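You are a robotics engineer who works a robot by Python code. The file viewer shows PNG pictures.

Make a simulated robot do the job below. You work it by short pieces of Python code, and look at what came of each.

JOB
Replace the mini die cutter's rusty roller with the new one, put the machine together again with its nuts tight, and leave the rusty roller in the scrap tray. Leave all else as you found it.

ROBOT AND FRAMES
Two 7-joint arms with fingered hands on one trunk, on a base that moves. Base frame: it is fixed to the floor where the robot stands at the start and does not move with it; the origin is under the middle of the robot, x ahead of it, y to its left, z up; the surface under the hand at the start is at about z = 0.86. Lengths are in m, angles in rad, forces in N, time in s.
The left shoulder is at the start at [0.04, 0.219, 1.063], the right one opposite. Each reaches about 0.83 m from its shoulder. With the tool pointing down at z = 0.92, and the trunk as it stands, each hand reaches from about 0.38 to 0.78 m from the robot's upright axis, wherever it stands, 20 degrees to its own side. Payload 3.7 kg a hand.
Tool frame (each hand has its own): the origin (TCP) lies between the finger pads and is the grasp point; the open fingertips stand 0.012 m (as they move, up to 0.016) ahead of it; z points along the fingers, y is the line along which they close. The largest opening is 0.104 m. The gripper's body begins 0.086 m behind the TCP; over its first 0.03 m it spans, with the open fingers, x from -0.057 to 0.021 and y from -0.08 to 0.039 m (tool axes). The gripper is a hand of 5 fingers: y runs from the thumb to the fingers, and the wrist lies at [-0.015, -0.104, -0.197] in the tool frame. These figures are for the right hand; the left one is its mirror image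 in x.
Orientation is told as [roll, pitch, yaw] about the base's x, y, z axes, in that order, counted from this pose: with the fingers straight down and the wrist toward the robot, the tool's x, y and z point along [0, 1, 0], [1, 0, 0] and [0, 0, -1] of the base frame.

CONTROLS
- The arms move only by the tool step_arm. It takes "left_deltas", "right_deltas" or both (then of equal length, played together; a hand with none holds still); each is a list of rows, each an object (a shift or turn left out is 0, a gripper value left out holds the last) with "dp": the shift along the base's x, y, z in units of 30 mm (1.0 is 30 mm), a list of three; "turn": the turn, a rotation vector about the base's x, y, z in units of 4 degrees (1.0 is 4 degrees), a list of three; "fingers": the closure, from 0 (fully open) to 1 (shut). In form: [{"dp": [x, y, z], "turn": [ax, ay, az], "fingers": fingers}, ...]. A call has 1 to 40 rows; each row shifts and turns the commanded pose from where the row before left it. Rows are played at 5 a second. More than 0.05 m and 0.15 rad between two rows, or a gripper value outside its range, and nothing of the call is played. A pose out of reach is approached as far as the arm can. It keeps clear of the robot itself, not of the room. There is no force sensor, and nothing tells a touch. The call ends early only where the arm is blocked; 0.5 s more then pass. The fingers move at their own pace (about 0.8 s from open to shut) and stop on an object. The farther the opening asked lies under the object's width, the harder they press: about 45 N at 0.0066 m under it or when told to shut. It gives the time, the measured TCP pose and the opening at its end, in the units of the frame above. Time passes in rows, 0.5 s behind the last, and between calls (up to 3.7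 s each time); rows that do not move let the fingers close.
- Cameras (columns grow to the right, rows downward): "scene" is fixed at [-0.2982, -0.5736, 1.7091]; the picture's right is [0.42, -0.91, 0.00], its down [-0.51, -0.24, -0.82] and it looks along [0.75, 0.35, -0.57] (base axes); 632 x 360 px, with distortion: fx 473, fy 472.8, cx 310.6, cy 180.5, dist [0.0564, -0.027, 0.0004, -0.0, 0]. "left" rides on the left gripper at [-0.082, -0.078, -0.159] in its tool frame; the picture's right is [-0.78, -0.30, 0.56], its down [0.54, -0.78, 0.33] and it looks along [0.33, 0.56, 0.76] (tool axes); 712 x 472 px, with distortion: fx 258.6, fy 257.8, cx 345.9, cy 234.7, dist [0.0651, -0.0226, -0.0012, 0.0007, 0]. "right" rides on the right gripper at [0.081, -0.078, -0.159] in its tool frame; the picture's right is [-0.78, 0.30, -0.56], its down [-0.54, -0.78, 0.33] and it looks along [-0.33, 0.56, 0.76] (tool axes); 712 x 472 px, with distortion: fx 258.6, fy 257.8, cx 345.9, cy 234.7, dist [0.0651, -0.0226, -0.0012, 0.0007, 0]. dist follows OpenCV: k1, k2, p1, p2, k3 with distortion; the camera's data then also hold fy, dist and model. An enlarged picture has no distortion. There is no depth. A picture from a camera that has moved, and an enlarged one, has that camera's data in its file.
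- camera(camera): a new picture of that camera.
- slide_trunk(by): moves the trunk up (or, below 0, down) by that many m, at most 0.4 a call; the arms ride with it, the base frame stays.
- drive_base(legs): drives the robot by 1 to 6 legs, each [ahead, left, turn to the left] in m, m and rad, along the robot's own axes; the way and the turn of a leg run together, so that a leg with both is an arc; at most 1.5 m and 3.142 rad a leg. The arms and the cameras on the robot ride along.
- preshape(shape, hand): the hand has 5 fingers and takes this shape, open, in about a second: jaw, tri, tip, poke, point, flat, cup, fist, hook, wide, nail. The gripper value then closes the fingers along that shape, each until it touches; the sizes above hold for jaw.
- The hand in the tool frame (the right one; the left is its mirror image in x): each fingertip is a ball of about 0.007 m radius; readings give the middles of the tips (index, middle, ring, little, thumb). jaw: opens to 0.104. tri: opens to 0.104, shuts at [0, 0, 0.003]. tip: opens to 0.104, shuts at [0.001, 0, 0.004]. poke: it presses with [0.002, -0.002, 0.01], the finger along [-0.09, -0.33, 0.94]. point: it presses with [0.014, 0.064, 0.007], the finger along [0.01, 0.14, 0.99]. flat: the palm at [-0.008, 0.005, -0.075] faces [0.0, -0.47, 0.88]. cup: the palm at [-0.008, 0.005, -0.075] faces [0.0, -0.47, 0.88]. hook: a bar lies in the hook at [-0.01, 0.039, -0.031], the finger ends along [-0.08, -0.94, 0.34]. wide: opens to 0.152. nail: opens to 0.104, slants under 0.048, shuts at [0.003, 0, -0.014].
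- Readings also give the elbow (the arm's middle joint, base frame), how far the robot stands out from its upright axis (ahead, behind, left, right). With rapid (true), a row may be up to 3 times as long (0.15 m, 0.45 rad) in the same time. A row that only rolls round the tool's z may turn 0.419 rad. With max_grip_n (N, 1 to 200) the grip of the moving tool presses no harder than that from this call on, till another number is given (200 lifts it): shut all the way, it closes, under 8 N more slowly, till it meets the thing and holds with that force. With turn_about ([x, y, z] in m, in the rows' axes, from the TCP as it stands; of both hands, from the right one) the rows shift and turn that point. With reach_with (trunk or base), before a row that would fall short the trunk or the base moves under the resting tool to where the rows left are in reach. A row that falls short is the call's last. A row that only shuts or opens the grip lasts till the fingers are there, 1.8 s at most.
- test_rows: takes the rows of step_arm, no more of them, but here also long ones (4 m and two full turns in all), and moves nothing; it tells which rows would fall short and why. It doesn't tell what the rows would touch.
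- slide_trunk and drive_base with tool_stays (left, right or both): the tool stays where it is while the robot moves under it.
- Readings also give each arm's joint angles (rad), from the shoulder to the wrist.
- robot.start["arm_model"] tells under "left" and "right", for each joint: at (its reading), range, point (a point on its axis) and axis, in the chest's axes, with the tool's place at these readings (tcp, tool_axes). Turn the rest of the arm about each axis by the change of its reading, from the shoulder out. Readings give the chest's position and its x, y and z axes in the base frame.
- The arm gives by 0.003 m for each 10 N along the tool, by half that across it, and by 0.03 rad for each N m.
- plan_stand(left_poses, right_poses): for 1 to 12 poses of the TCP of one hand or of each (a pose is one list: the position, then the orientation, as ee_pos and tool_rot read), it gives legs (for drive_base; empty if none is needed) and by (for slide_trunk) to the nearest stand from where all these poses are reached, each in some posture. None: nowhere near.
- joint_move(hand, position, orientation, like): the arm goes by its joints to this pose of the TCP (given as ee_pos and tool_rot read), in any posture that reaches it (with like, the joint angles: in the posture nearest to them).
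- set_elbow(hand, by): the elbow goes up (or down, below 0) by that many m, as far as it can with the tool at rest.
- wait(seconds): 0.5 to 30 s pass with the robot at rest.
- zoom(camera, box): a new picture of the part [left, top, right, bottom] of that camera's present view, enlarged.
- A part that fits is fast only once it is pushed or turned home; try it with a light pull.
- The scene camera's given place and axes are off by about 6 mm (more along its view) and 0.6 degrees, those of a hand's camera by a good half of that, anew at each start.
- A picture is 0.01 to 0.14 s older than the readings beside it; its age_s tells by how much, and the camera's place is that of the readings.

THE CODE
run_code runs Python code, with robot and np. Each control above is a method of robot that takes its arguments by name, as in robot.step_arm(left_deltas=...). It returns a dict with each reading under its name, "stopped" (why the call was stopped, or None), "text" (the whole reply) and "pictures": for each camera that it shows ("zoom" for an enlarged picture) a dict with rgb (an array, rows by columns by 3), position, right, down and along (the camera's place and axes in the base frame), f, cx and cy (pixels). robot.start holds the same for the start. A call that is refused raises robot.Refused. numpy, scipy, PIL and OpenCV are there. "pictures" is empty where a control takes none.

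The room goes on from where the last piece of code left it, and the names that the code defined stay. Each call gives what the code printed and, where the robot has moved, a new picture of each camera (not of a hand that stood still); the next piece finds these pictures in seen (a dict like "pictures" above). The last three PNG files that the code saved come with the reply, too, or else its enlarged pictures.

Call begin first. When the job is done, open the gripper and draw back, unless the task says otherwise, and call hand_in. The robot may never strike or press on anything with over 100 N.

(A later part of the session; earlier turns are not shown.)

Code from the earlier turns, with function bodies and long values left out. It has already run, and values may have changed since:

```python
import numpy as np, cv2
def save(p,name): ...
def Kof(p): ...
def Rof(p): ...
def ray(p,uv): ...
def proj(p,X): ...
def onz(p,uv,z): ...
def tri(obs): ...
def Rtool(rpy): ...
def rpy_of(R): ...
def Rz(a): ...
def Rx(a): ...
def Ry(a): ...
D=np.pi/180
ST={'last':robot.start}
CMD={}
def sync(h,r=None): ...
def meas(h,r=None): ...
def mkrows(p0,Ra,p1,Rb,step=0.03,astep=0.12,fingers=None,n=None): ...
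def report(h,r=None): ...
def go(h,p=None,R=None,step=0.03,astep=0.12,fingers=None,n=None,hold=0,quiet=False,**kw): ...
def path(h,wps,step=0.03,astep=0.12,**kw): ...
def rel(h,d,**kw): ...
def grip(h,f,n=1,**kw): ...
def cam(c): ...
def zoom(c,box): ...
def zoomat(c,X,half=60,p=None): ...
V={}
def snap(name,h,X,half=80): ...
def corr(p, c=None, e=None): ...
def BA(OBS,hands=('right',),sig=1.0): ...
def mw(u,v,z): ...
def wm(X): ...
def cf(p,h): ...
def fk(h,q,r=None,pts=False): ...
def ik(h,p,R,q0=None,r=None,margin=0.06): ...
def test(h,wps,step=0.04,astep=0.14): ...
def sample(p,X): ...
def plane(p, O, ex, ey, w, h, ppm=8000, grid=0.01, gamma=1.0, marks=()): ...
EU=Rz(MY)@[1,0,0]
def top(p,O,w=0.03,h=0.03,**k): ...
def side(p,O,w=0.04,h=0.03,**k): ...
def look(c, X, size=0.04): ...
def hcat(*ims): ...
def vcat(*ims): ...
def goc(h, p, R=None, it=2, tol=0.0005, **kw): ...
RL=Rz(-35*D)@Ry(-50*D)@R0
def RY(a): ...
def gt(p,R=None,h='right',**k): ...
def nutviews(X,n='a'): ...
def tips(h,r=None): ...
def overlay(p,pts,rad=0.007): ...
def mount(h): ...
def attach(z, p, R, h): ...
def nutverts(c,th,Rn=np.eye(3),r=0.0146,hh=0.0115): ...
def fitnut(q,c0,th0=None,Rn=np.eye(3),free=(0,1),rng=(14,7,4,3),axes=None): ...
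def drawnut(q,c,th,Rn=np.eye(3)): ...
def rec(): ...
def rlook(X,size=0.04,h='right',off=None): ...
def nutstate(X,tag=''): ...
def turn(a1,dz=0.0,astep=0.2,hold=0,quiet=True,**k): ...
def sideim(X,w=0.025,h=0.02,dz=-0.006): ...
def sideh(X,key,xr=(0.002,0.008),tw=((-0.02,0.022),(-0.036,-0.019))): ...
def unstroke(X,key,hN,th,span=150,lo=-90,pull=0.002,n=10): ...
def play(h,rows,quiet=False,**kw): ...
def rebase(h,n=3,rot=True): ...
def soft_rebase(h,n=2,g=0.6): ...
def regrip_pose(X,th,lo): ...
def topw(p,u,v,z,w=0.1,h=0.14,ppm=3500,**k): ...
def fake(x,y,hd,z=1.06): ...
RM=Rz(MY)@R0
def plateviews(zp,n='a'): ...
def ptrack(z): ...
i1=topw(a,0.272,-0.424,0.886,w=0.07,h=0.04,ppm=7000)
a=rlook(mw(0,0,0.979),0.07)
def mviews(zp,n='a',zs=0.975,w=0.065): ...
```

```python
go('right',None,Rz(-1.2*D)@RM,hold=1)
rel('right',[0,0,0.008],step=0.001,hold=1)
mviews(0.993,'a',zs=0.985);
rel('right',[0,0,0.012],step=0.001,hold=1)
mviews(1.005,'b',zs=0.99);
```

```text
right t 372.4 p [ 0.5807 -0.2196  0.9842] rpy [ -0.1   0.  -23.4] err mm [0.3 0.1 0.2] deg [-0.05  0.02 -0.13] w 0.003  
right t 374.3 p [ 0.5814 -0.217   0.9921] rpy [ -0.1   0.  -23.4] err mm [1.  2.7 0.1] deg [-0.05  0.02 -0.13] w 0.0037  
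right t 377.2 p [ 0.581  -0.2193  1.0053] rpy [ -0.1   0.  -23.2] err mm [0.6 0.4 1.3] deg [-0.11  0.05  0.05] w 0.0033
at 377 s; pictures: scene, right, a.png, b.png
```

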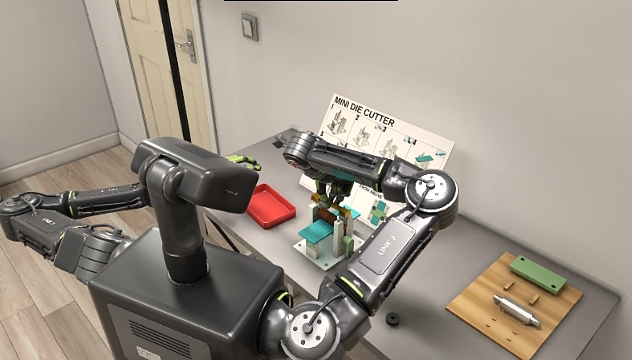

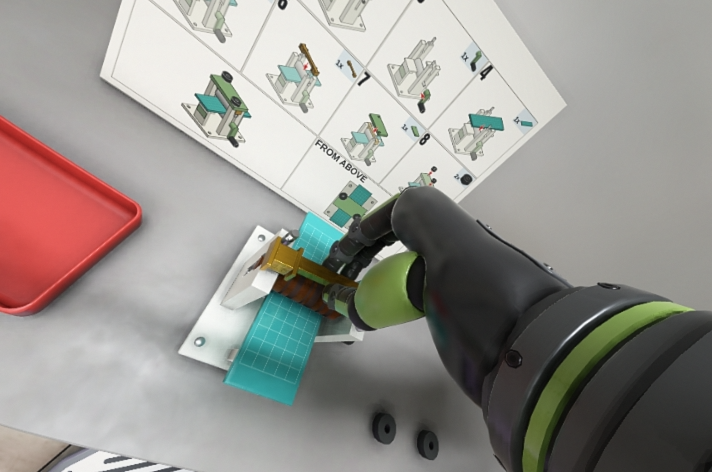

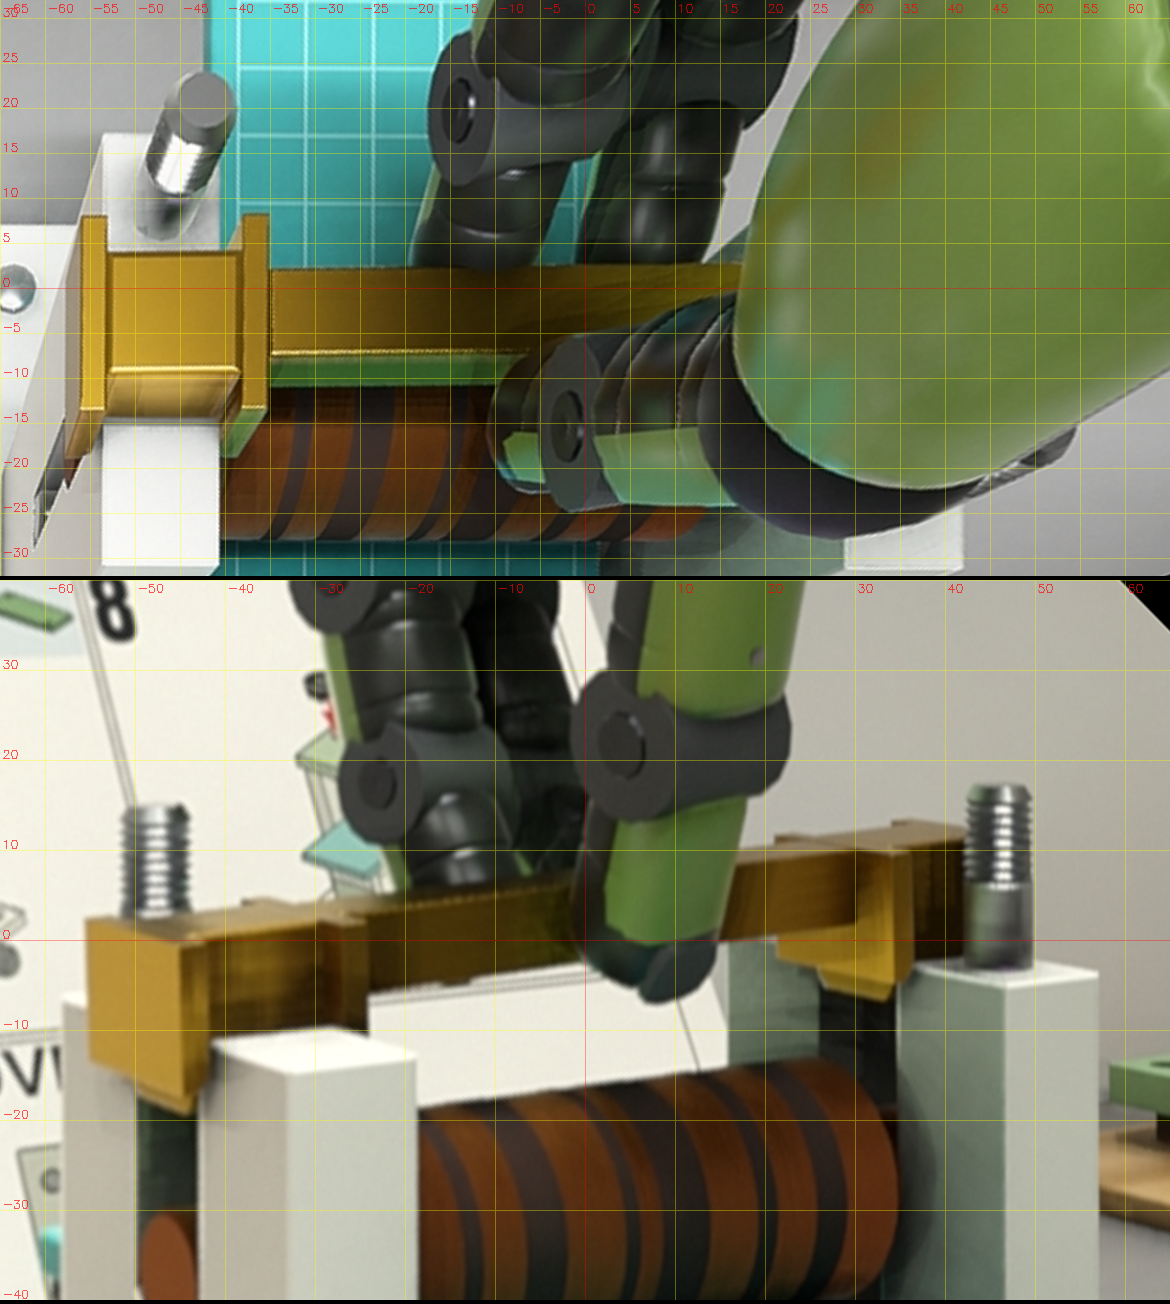

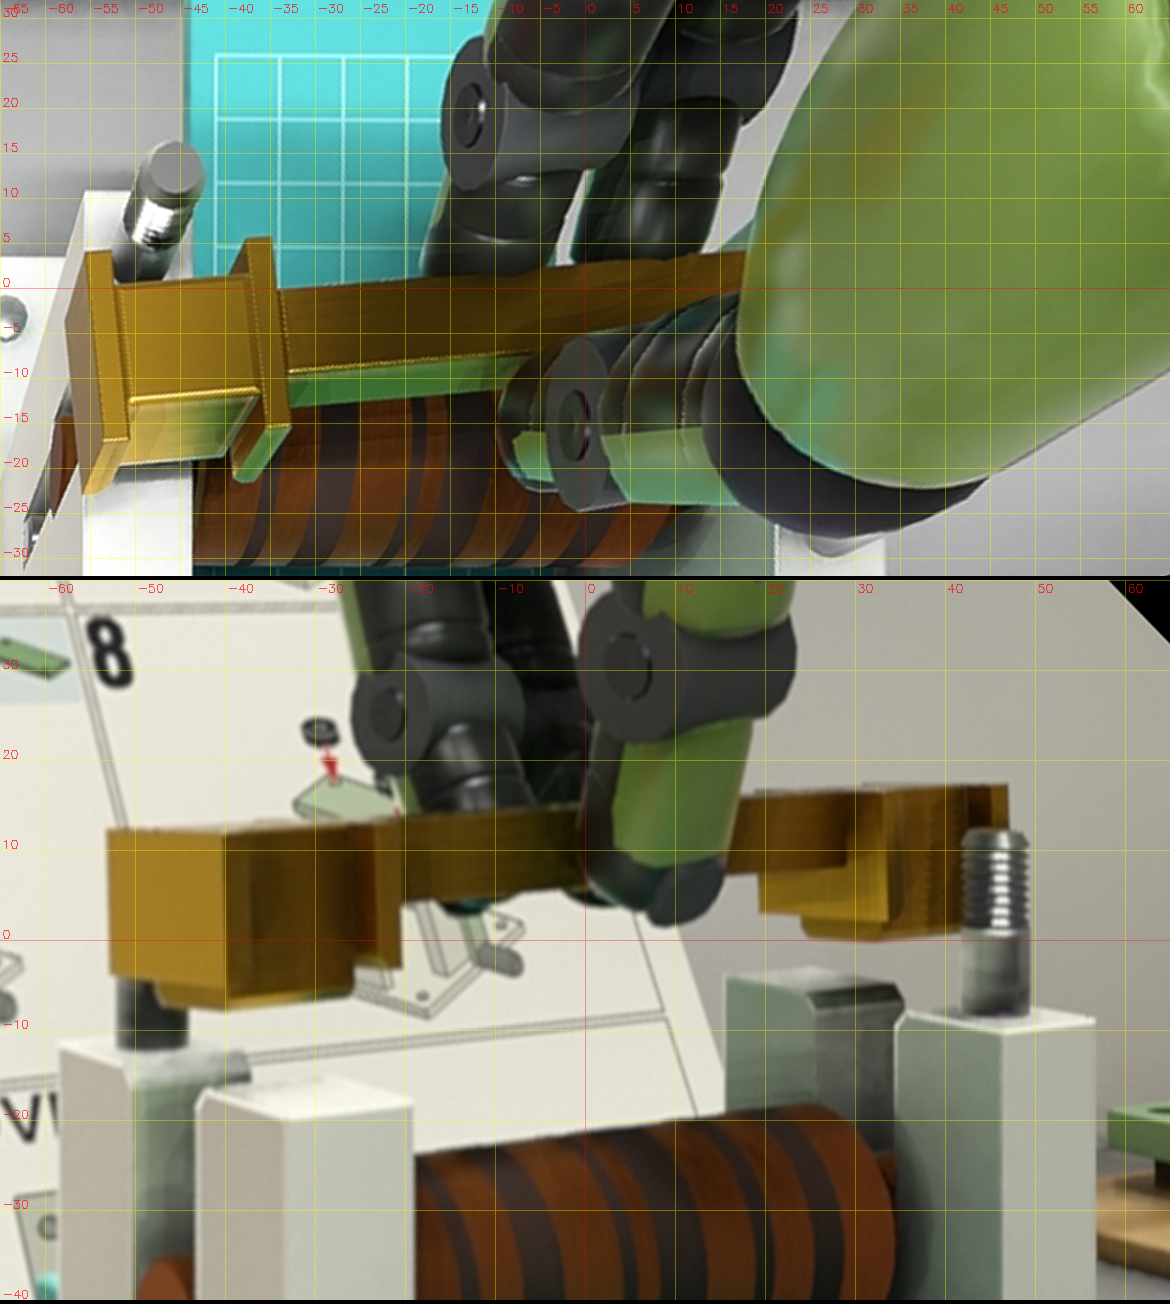

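```python
rel('right',[0,0,0.03],step=0.005,hold=1)
RYK=Rz(-4.5*D)@RM
go('right',mw(0.015,-0.225,1.035),RYK,step=0.02)
go('right',mw(0.015,-0.225,0.90),RYK,step=0.015,hold=1)
go('right',mw(0.015,-0.225,0.89),RYK,step=0.005,hold=1)
go('right',mw(0.015,-0.225,0.884),RYK,step=0.005,hold=1); rebase('right',3)
for z in (0.880,0.8785,0.877,0.8755):
    go('right',mw(0.015,-0.225,z),RYK,step=0.002,hold=1)
a=rlook(mw(0.015,-0.21,0.878),0.06); save(a,'a.png'); save(topw(a,0.015,-0.225,0.878,w=0.065,h=0.032,ppm=9000,grid=0.005),'b.png')
s=look('scene',mw(0.015,-0.225,0.87),0.06); save(s,'c.png')
```

```text
right t 379.0 p [ 0.5823 -0.2189  1.036 ] rpy [ -0.1   0.  -23.2] err mm [1.9 0.8 2. ] deg [-0.11  0.05  0.05] w 0.0033  
right t 381.9 p [ 0.51   -0.4326  1.036 ] rpy [  0.1   0.2 -26.4] err mm [0.7 1.1 1. ] deg [0.18 0.1  0.19] w 0.0037  
right t 384.2 p [ 0.5093 -0.4326  0.9022] rpy [  0.1   0.1 -26.6] err mm [-0.   1.1  2.2] deg [ 0.13 -0.   -0.04] w 0.0037  
right t 385.2 p [ 0.5084 -0.433   0.8906] rpy [  0.1   0.1 -26.6] err mm [-0.9  0.7  0.6] deg [ 0.15  0.05 -0.04] w 0.0037  
right t 386.2 p [ 0.5087 -0.433   0.884 ] rpy [  0.1   0.1 -26.6] err mm [-0.6  0.7  0. ] deg [ 0.15  0.05 -0.04] w 0.0037  
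rebase [-0.5  0.8  0.9] [ 0.15  0.03 -0.04] sd [0.4 0.2 0.9]
right t 387.1 p [ 0.5097 -0.4359  0.8797] rpy [  0.1   0.1 -26.6] err mm [ 0.4 -2.2 -0.3] deg [ 0.15  0.05 -0.04] w 0.0037  
right t 387.8 p [ 0.5111 -0.4347  0.8786] rpy [  0.1   0.1 -26.6] err mm [ 1.8 -1.   0.1] deg [ 0.15  0.05 -0.04] w 0.0037  
right t 388.5 p [ 0.5102 -0.4339  0.8777] rpy [  0.1   0.1 -26.6] err mm [ 0.9 -0.2  0.7] deg [ 0.13 -0.   -0.04] w 0.0037  
right t 389.3 p [ 0.5105 -0.4344  0.878 ] rpy [  0.1   0.1 -26.6] err mm [ 1.2 -0.7  2.5] deg [ 0.13 -0.   -0.04] w 0.0039
at 389 s; pictures: scene, right, a.png, b.png, c.png
```

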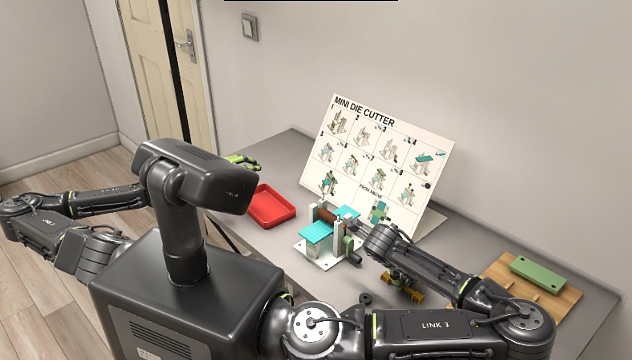

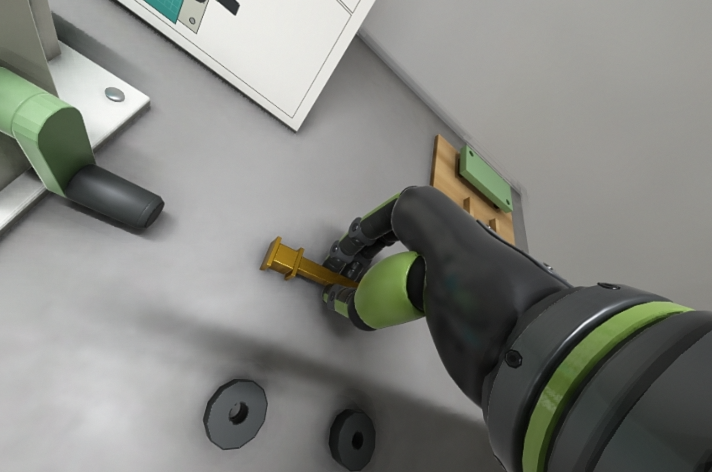

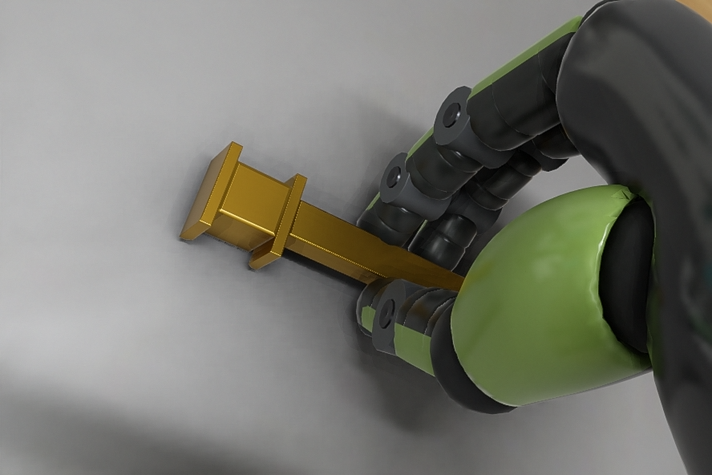

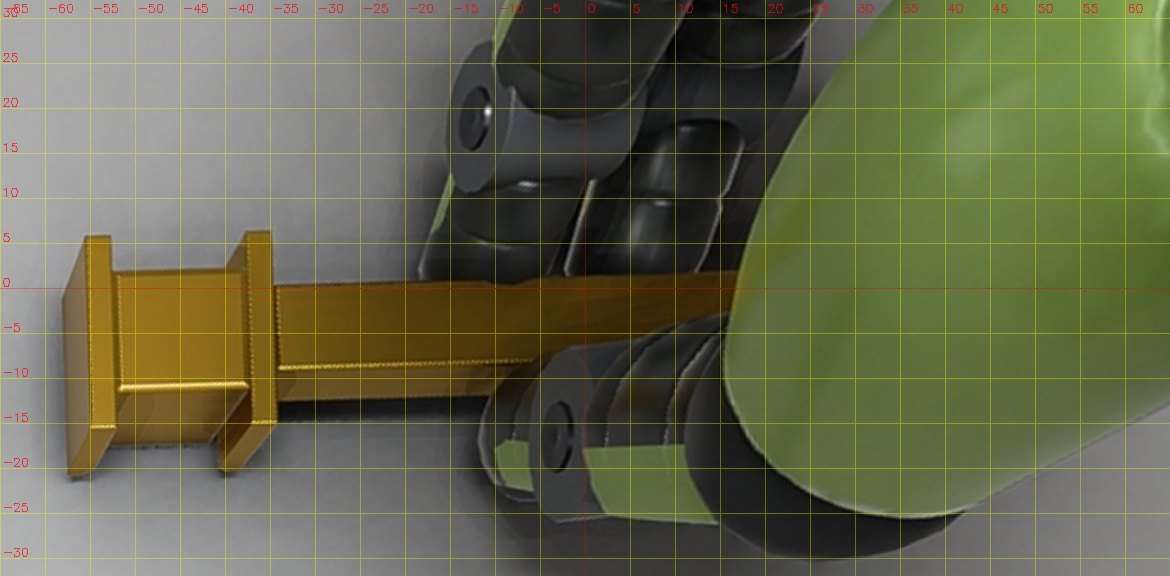

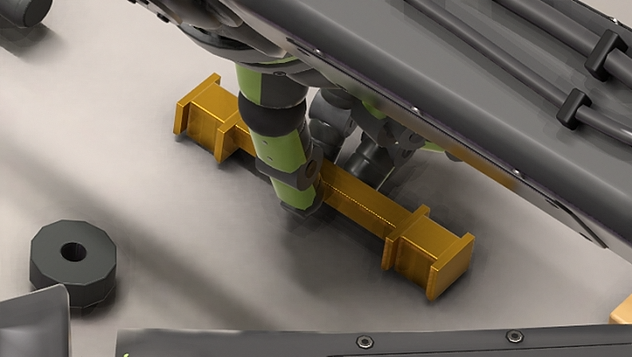

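```python
go('right',mw(0.015,-0.225,0.877),RYK,hold=1)
grip('right',0.85,1); grip('right',0.68,1); rel('right',[0,0,0.03],step=0.008,hold=1)
a=rlook(mw(0.015,-0.21,0.878),0.06); V['yoke_parked']=a; i1=topw(a,0.015,-0.225,0.878,w=0.065,h=0.032,ppm=9000,grid=0.005)
go('right',mw(0.015,-0.225,1.04),RM,step=0.025)
go('right',mw(0.05,-0.07,1.04),RM,hold=1,fingers=0.5); rel('right',[0,0,-0.005],hold=1); rebase('right',3)
a=rlook(mw(0,0,0.96),0.07); V['o1']=a
save(vcat(i1,topw(a,0,0,0.9535,w=0.065,h=0.035,ppm=9000,grid=0.005)),'a.png'); save(a,'b.png')
```

```text
right t 390.0 p [ 0.5112 -0.4348  0.8778] rpy [  0.    0.1 -26.6] err mm [ 1.9 -1.1  0.8] deg [ 0.05  0.1  -0.04] w 0.0039  
right t 391.3 p [ 0.5112 -0.4351  0.8774] rpy [  0.1   0.1 -26.6] err mm [ 1.9 -1.4  0.4] deg [ 0.15  0.05 -0.04] w 0.0144  
right t 392.0 p [ 0.5111 -0.435   0.8774] rpy [  0.1   0.1 -26.6] err mm [ 1.8 -1.3  0.4] deg [ 0.15  0.05 -0.04] w 0.03  
right t 393.4 p [ 0.5105 -0.4348  0.9073] rpy [  0.1   0.1 -26.6] err mm [ 1.2 -1.1  0.3] deg [ 0.15  0.05 -0.04] w 0.0301  
right t 395.6 p [ 0.5103 -0.4326  1.0408] rpy [  0.2   0.1 -22.1] err mm [1.  1.1 0.8] deg [ 0.2   0.04 -0.01] w 0.0301  
right t 398.2 p [ 0.6017 -0.3021  1.0401] rpy [  0.2   0.1 -22.1] err mm [1.7 1.1 0.1] deg [ 0.2   0.04 -0.01] w 0.0506  
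right t 398.7 p [ 0.6004 -0.3036  1.036 ] rpy [  0.2   0.1 -21.9] err mm [ 0.4 -0.4  1. ] deg [0.2  0.04 0.11] w 0.0506  
rebase [1.  0.6 0.6] [0.2  0.04 0.03] sd [0.5 0.7 0.4]
at 399 s; pictures: scene, right, a.png, b.png
```

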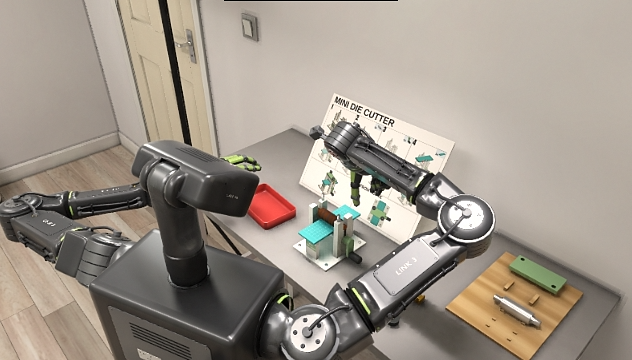

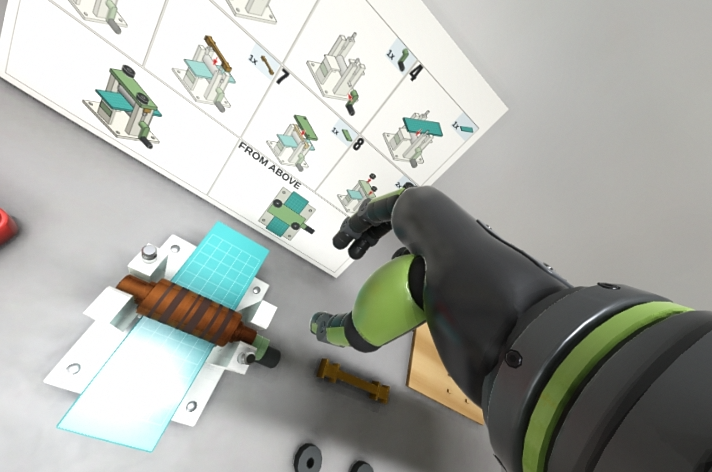

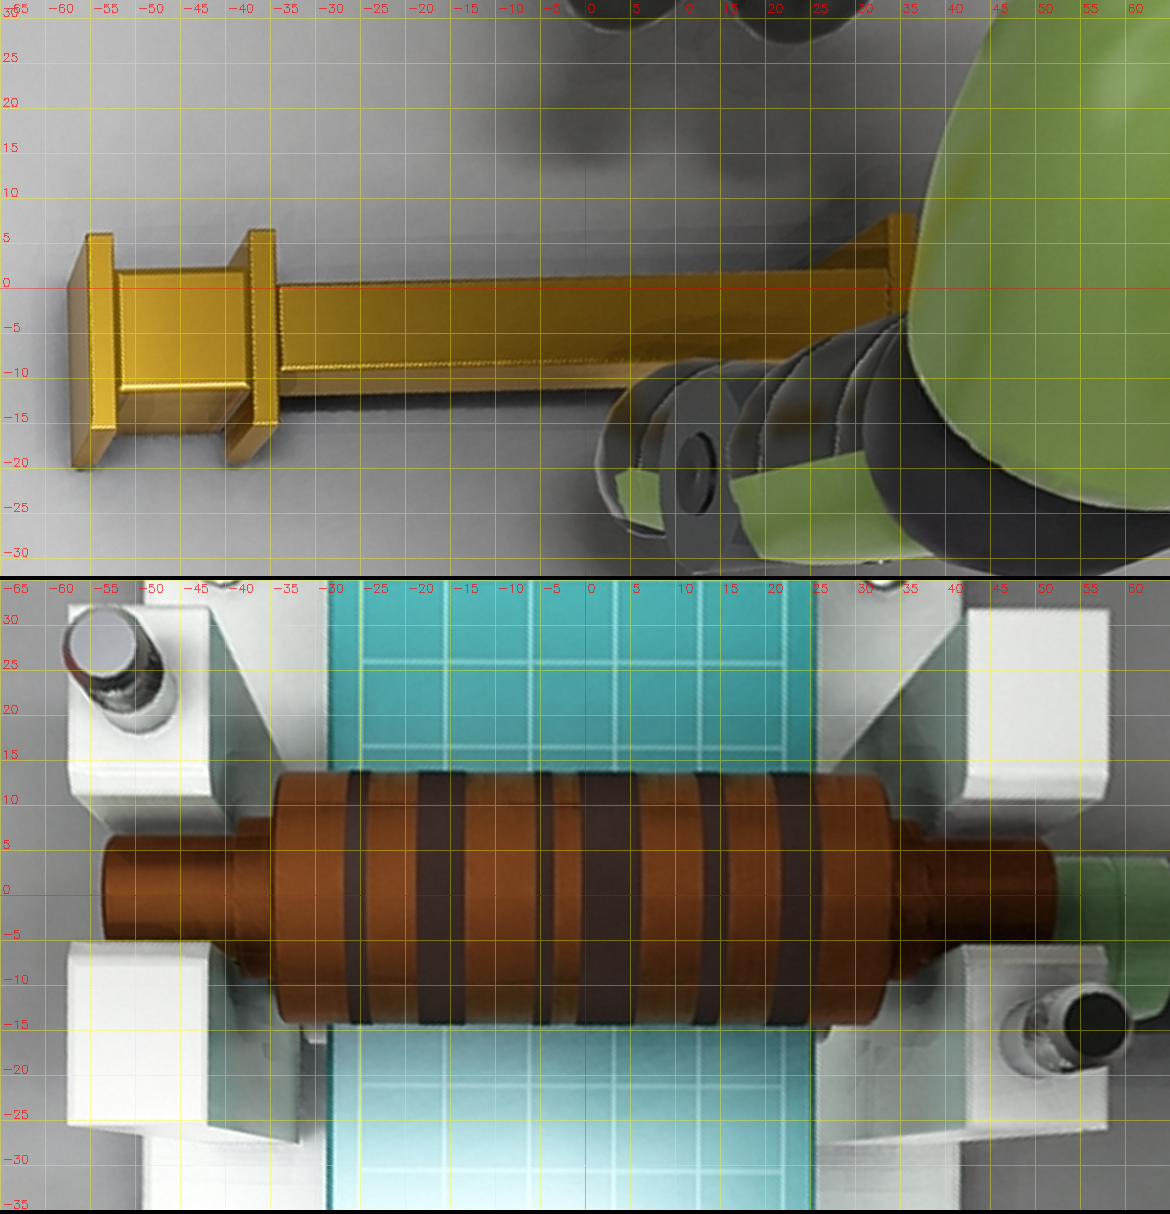

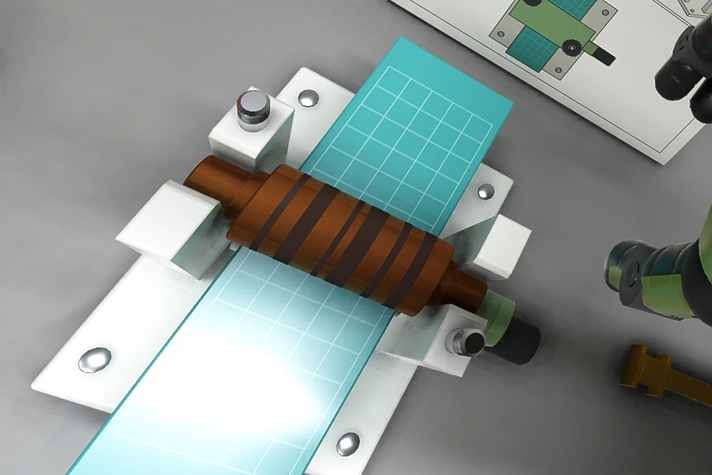

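```python
go('right',mw(0.0015,0.001,1.02),RM,fingers=0.53,hold=1)
go('right',mw(0.0015,0.001,0.985),RM,step=0.01,hold=1)
b=look('left',mw(0,-0.01,1.0),0.075); save(side(b,mw(0,-0.01,1.0),0.07,0.06,ppm=8000,gamma=0.6),'a.png')
s=look('scene',mw(0,-0.02,1.0),0.06); save(side(s,mw(0,-0.03,1.0),0.07,0.06,ppm=8000,gamma=0.6),'b.png')
print(ST['last']['right_fingertips'])
```

```text
right t 400.0 p [ 0.5819 -0.2211  1.0203] rpy [  0.1   0.  -22.1] err mm [ 0.2 -2.   0.3] deg [ 0.05 -0.02 -0.01] w 0.0495  
right t 401.1 p [ 0.5811 -0.2195  0.9844] rpy [  0.1   0.  -22.1] err mm [-0.6 -0.4 -0.6] deg [ 0.05 -0.02 -0.01] w 0.0495  
[[0.008, 0.0328, 0.0036], [-0.0087, 0.0326, 0.0041], [-0.0246, -0.0066, -0.0553], [-0.0371, -0.0077, -0.0619], [0.0, -0.0332, 0.0027]]
at 401 s; pictures: scene, right, a.png, b.png
```

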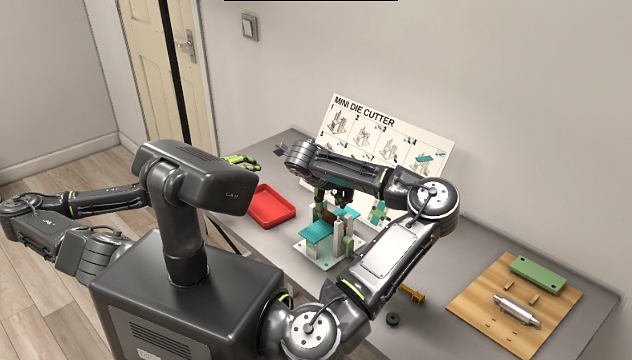

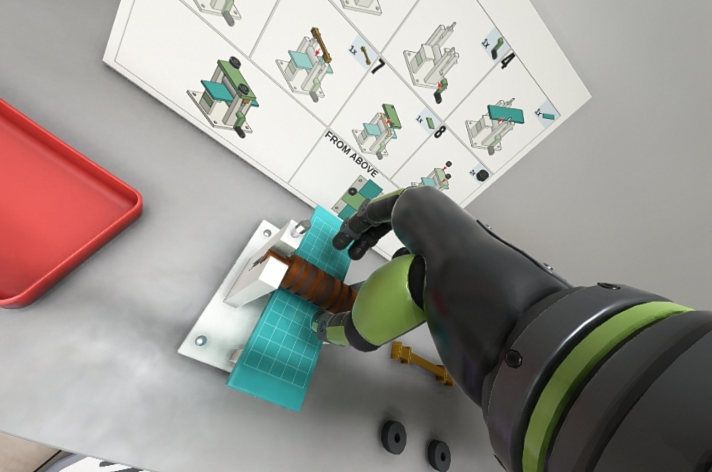

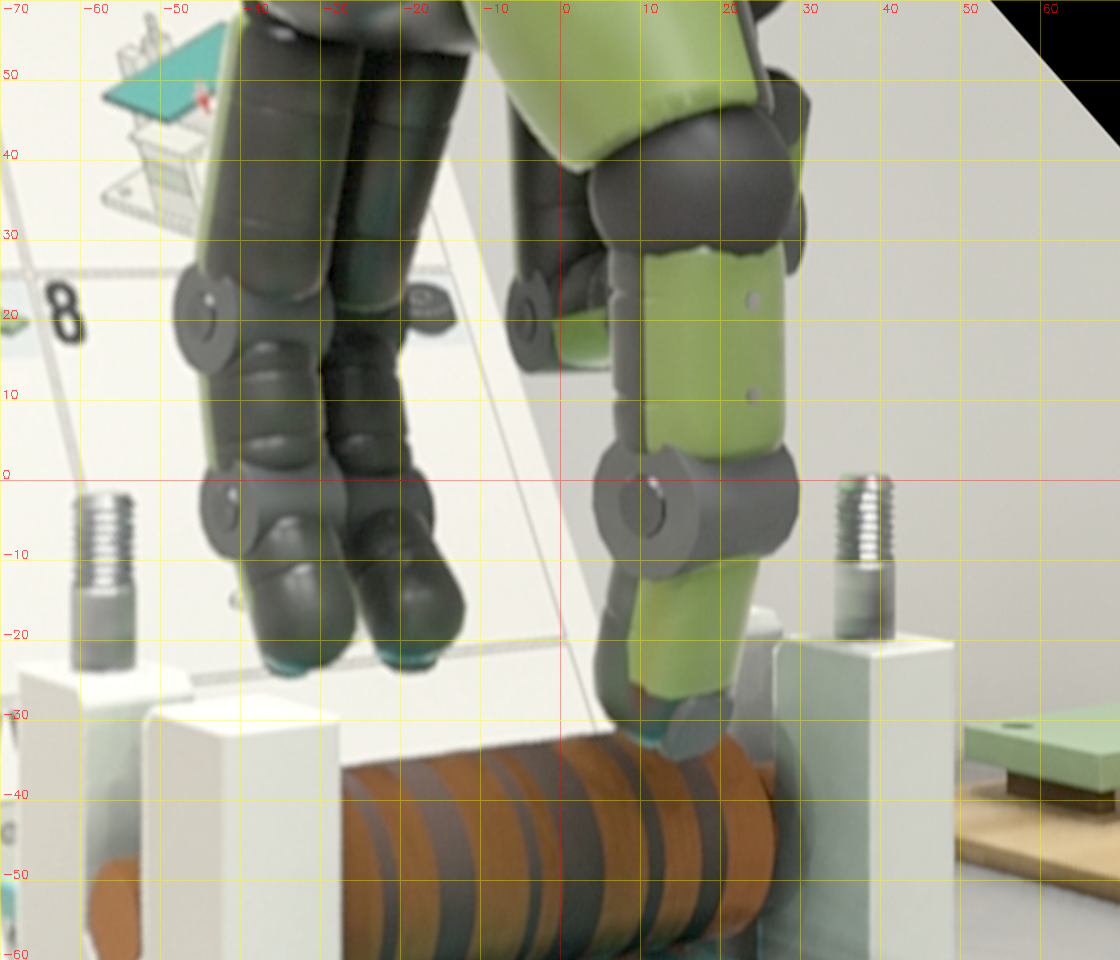

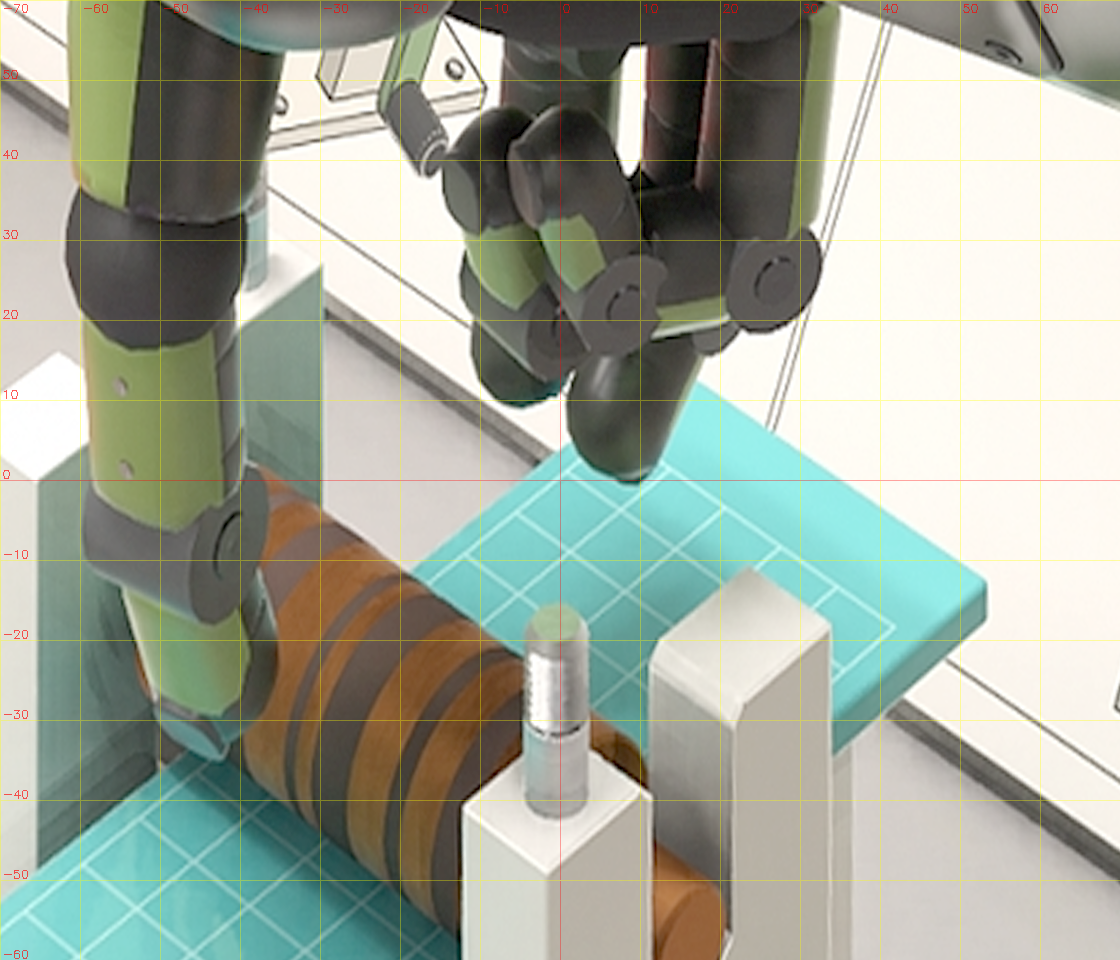

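```python
go('right',mw(0.0012,0.001,0.965),RM,step=0.005,hold=1)
go('right',mw(0.0012,0.001,0.9555),RM,step=0.003,hold=1)
s=look('scene',mw(0,-0.02,0.98),0.06); i1=side(s,mw(0,-0.03,0.98),0.06,0.05,ppm=6000,gamma=0.6)
b=look('left',mw(0,-0.0,0.97),0.065); i2=side(b,mw(0,0,0.97),0.06,0.05,ppm=6000,gamma=0.6); save(hcat(i1,i2),'a.png')
grip('right',1.0,1,max_grip_n=18); print(ST['last']['right_fingertips'])
V['og'],_=mviews(0.9525,'b',zs=0.965)
```

```text
right t 402.5 p [ 0.5811 -0.2203  0.9647] rpy [  0.1   0.  -22.1] err mm [-0.3 -1.3 -0.3] deg [ 0.05 -0.02 -0.01] w 0.0495  
right t 403.5 p [ 0.5812 -0.2195  0.9559] rpy [ -0.1   0.  -22.1] err mm [-0.2 -0.5  0.4] deg [-0.05  0.02 -0.01] w 0.0495  
right t 405.0 p [ 0.5816 -0.2204  0.9565] rpy [ -0.1   0.1 -22. ] err mm [ 0.2 -1.4  1. ] deg [-0.08  0.1   0.05] w 0.0224  
[[0.0071, 0.0172, 0.0044], [-0.009, 0.0166, 0.0036], [-0.0253, -0.0069, -0.0566], [-0.0358, -0.0082, -0.0634], [-0.0003, -0.0198, 0.0032]]
at 405 s; pictures: scene, right, a.png, b.png
```

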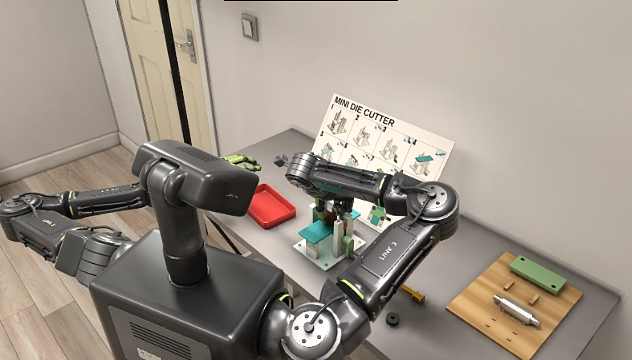

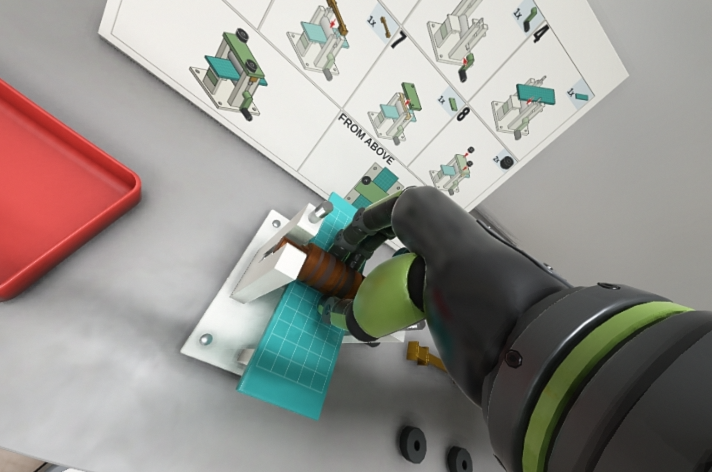

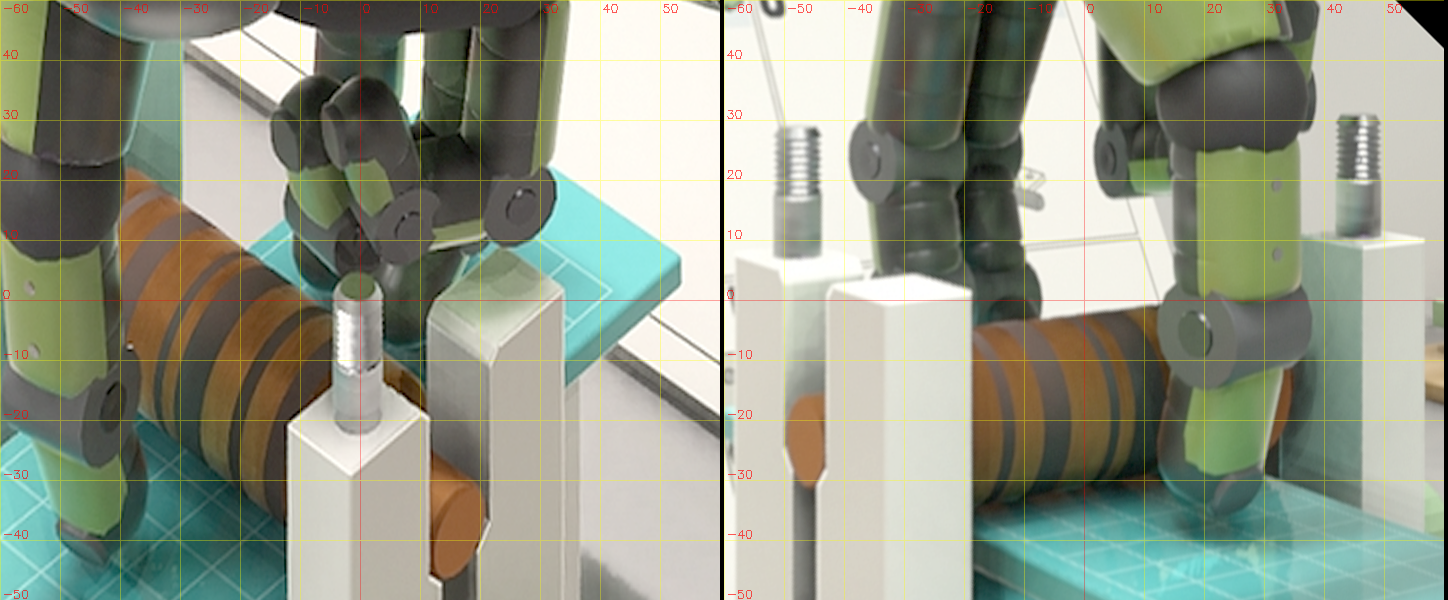

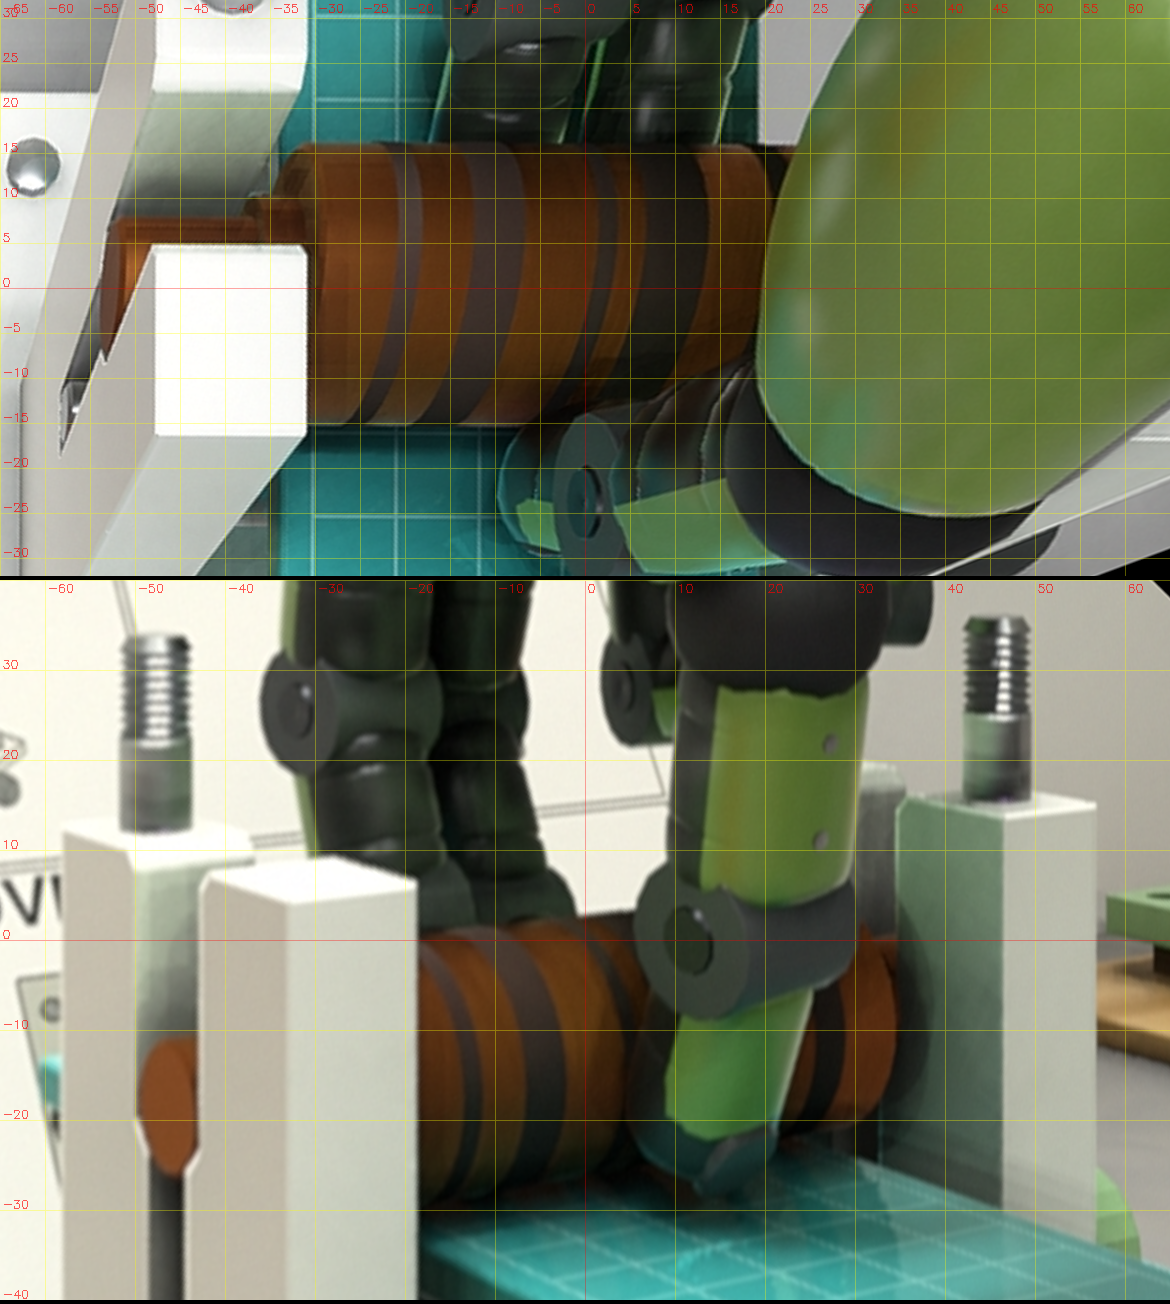

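```python
OLD_GRIP=[CMD['right'][0].copy(),CMD['right'][1].copy()]
go('right',CMD['right'][0]+[0,0,0.004]+0.0005*EU,Rz(-0.8*D)@RM,step=0.001,hold=1)
rel('right',[0,0,0.010],step=0.0015,hold=1)
mviews(0.9665,'a',zs=0.975); print(ST['last']['right_fingertips'])
```

```text
right t 406.7 p [ 0.5813 -0.2197  0.9585] rpy [ -0.2   0.1 -22.6] err mm [-0.6 -0.5 -1. ] deg [-0.14  0.12  0.28] w 0.0209  
right t 408.5 p [ 0.5812 -0.2193  0.9694] rpy [ -0.2   0.2 -22.6] err mm [-0.7 -0.1 -0.1] deg [-0.09  0.22  0.28] w 0.0204  
[[0.0071, 0.0172, 0.0044], [-0.009, 0.0166, 0.0036], [-0.0246, -0.0039, -0.0657], [-0.0364, -0.0059, -0.071], [-0.0001, -0.0188, 0.0027]]
at 409 s; pictures: scene, right, a.png
```

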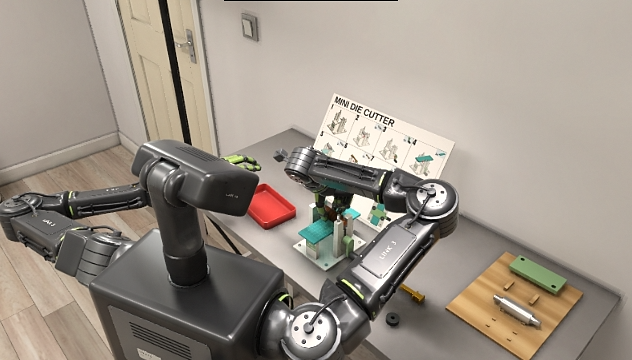

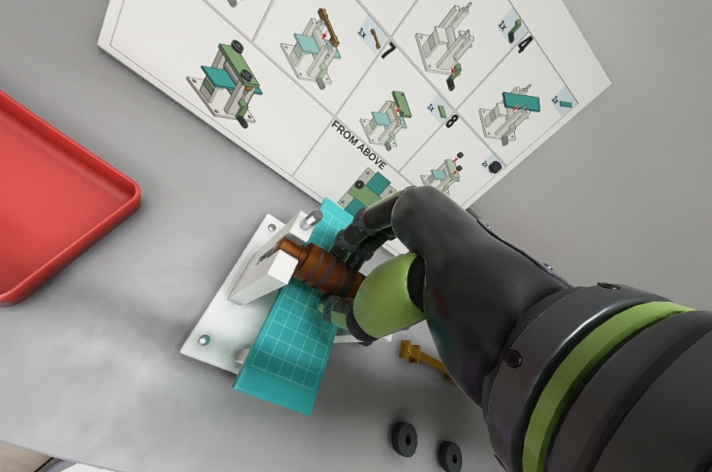

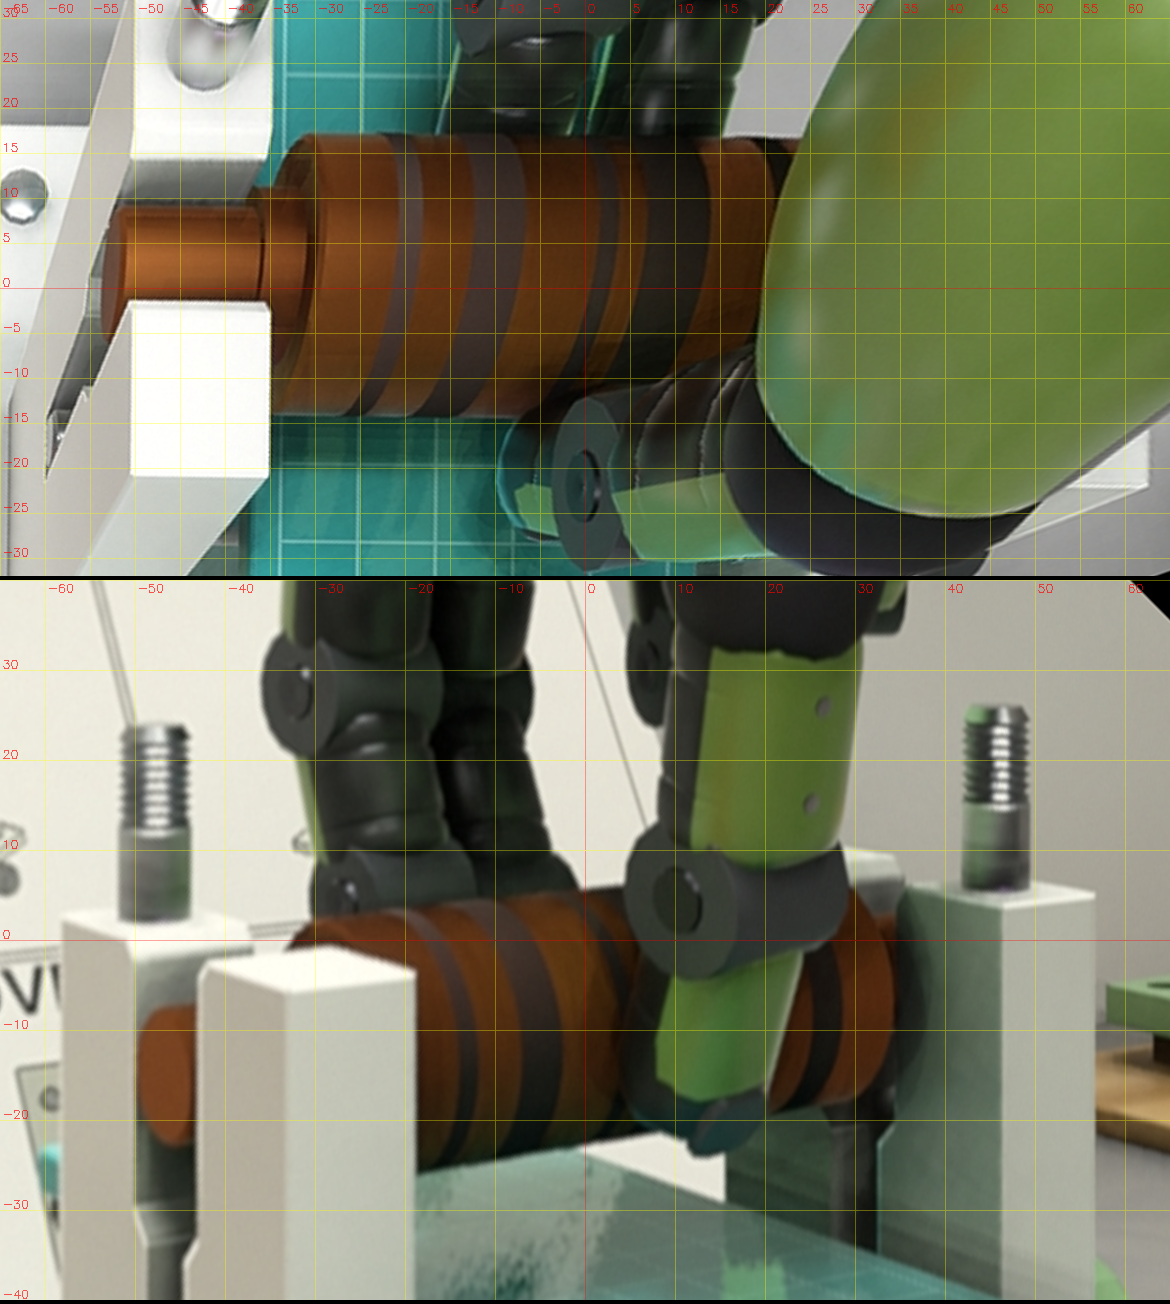

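```python
go('right',CMD['right'][0]+[0,0,0.028]-0.0005*EU,Rz(-0.4*D)@RM,step=0.002,hold=1)
mviews(0.9945,'a',zs=0.985)
rel('right',[0,0,0.045],step=0.005,hold=1)
LP=np.array([0.56,0.27,1.06])
print(test('left',[(LP,RL)]))
go('left',LP,RL,hold=1)
TR0=mw(-0.024,0.241,0.865)
print(test('right',[(TR0+[0,0,0.17],RY(-20)),(TR0+[0,0,0.02],RY(-20))]))
q=attach(cam('right'),CMD['right'][0],CMD['right'][1],'right'); l=cf(cam('left'),'left')
save(hcat(topw(cf(V['r3']['full'],'right'),-0.024,0.241,0.885,w=0.12,h=0.09,ppm=3000),topw(l,-0.024,0.241,0.885,w=0.12,h=0.09,ppm=3000)),'b.png')
```

```text
right t 411.9 p [ 0.5814 -0.2191  0.9974] rpy [ -0.2   0.2 -22.6] err mm [ 0.  -0.1 -0.1] deg [-0.09  0.22 -0.12] w 0.0204  
right t 414.1 p [ 0.5824 -0.2189  1.0433] rpy [ -0.2   0.2 -22.6] err mm [1.  0.1 0.8] deg [-0.09  0.22 -0.12] w 0.0204  
every row is in reach
left fingertips at the last pose, as now bent (base frame): [[0.588, 0.24, 1.102], [0.599, 0.253, 1.102], [0.606, 0.269, 1.105], [0.601, 0.29, 1.115], [0.529, 0.289, 1.013]]
left t 417.4 p [0.5596 0.2686 1.0589] rpy [ -0.1 -50.  -35. ] err mm [-0.4 -1.4 -1.1] deg [-0.07  0.03 -0.1 ] w 0.1039  
right hand would fall short: row 1 (row 1: the arm would meet the robot's body; short by 0.007 m and 0.0 rad; another posture of the arm reaches the last pose; with reach_with the robot looks for a place from which the rows are in reach)
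right fingertips at the last pose, as now bent (base frame): [[0.667, 0.014, 0.881], [0.661, -0.003, 0.881], [0.636, -0.01, 0.951], [0.63, -0.02, 0.956], [0.63, 0.019, 0.882]]
at 417 s; pictures: scene, right, left, a.png, b.png
```

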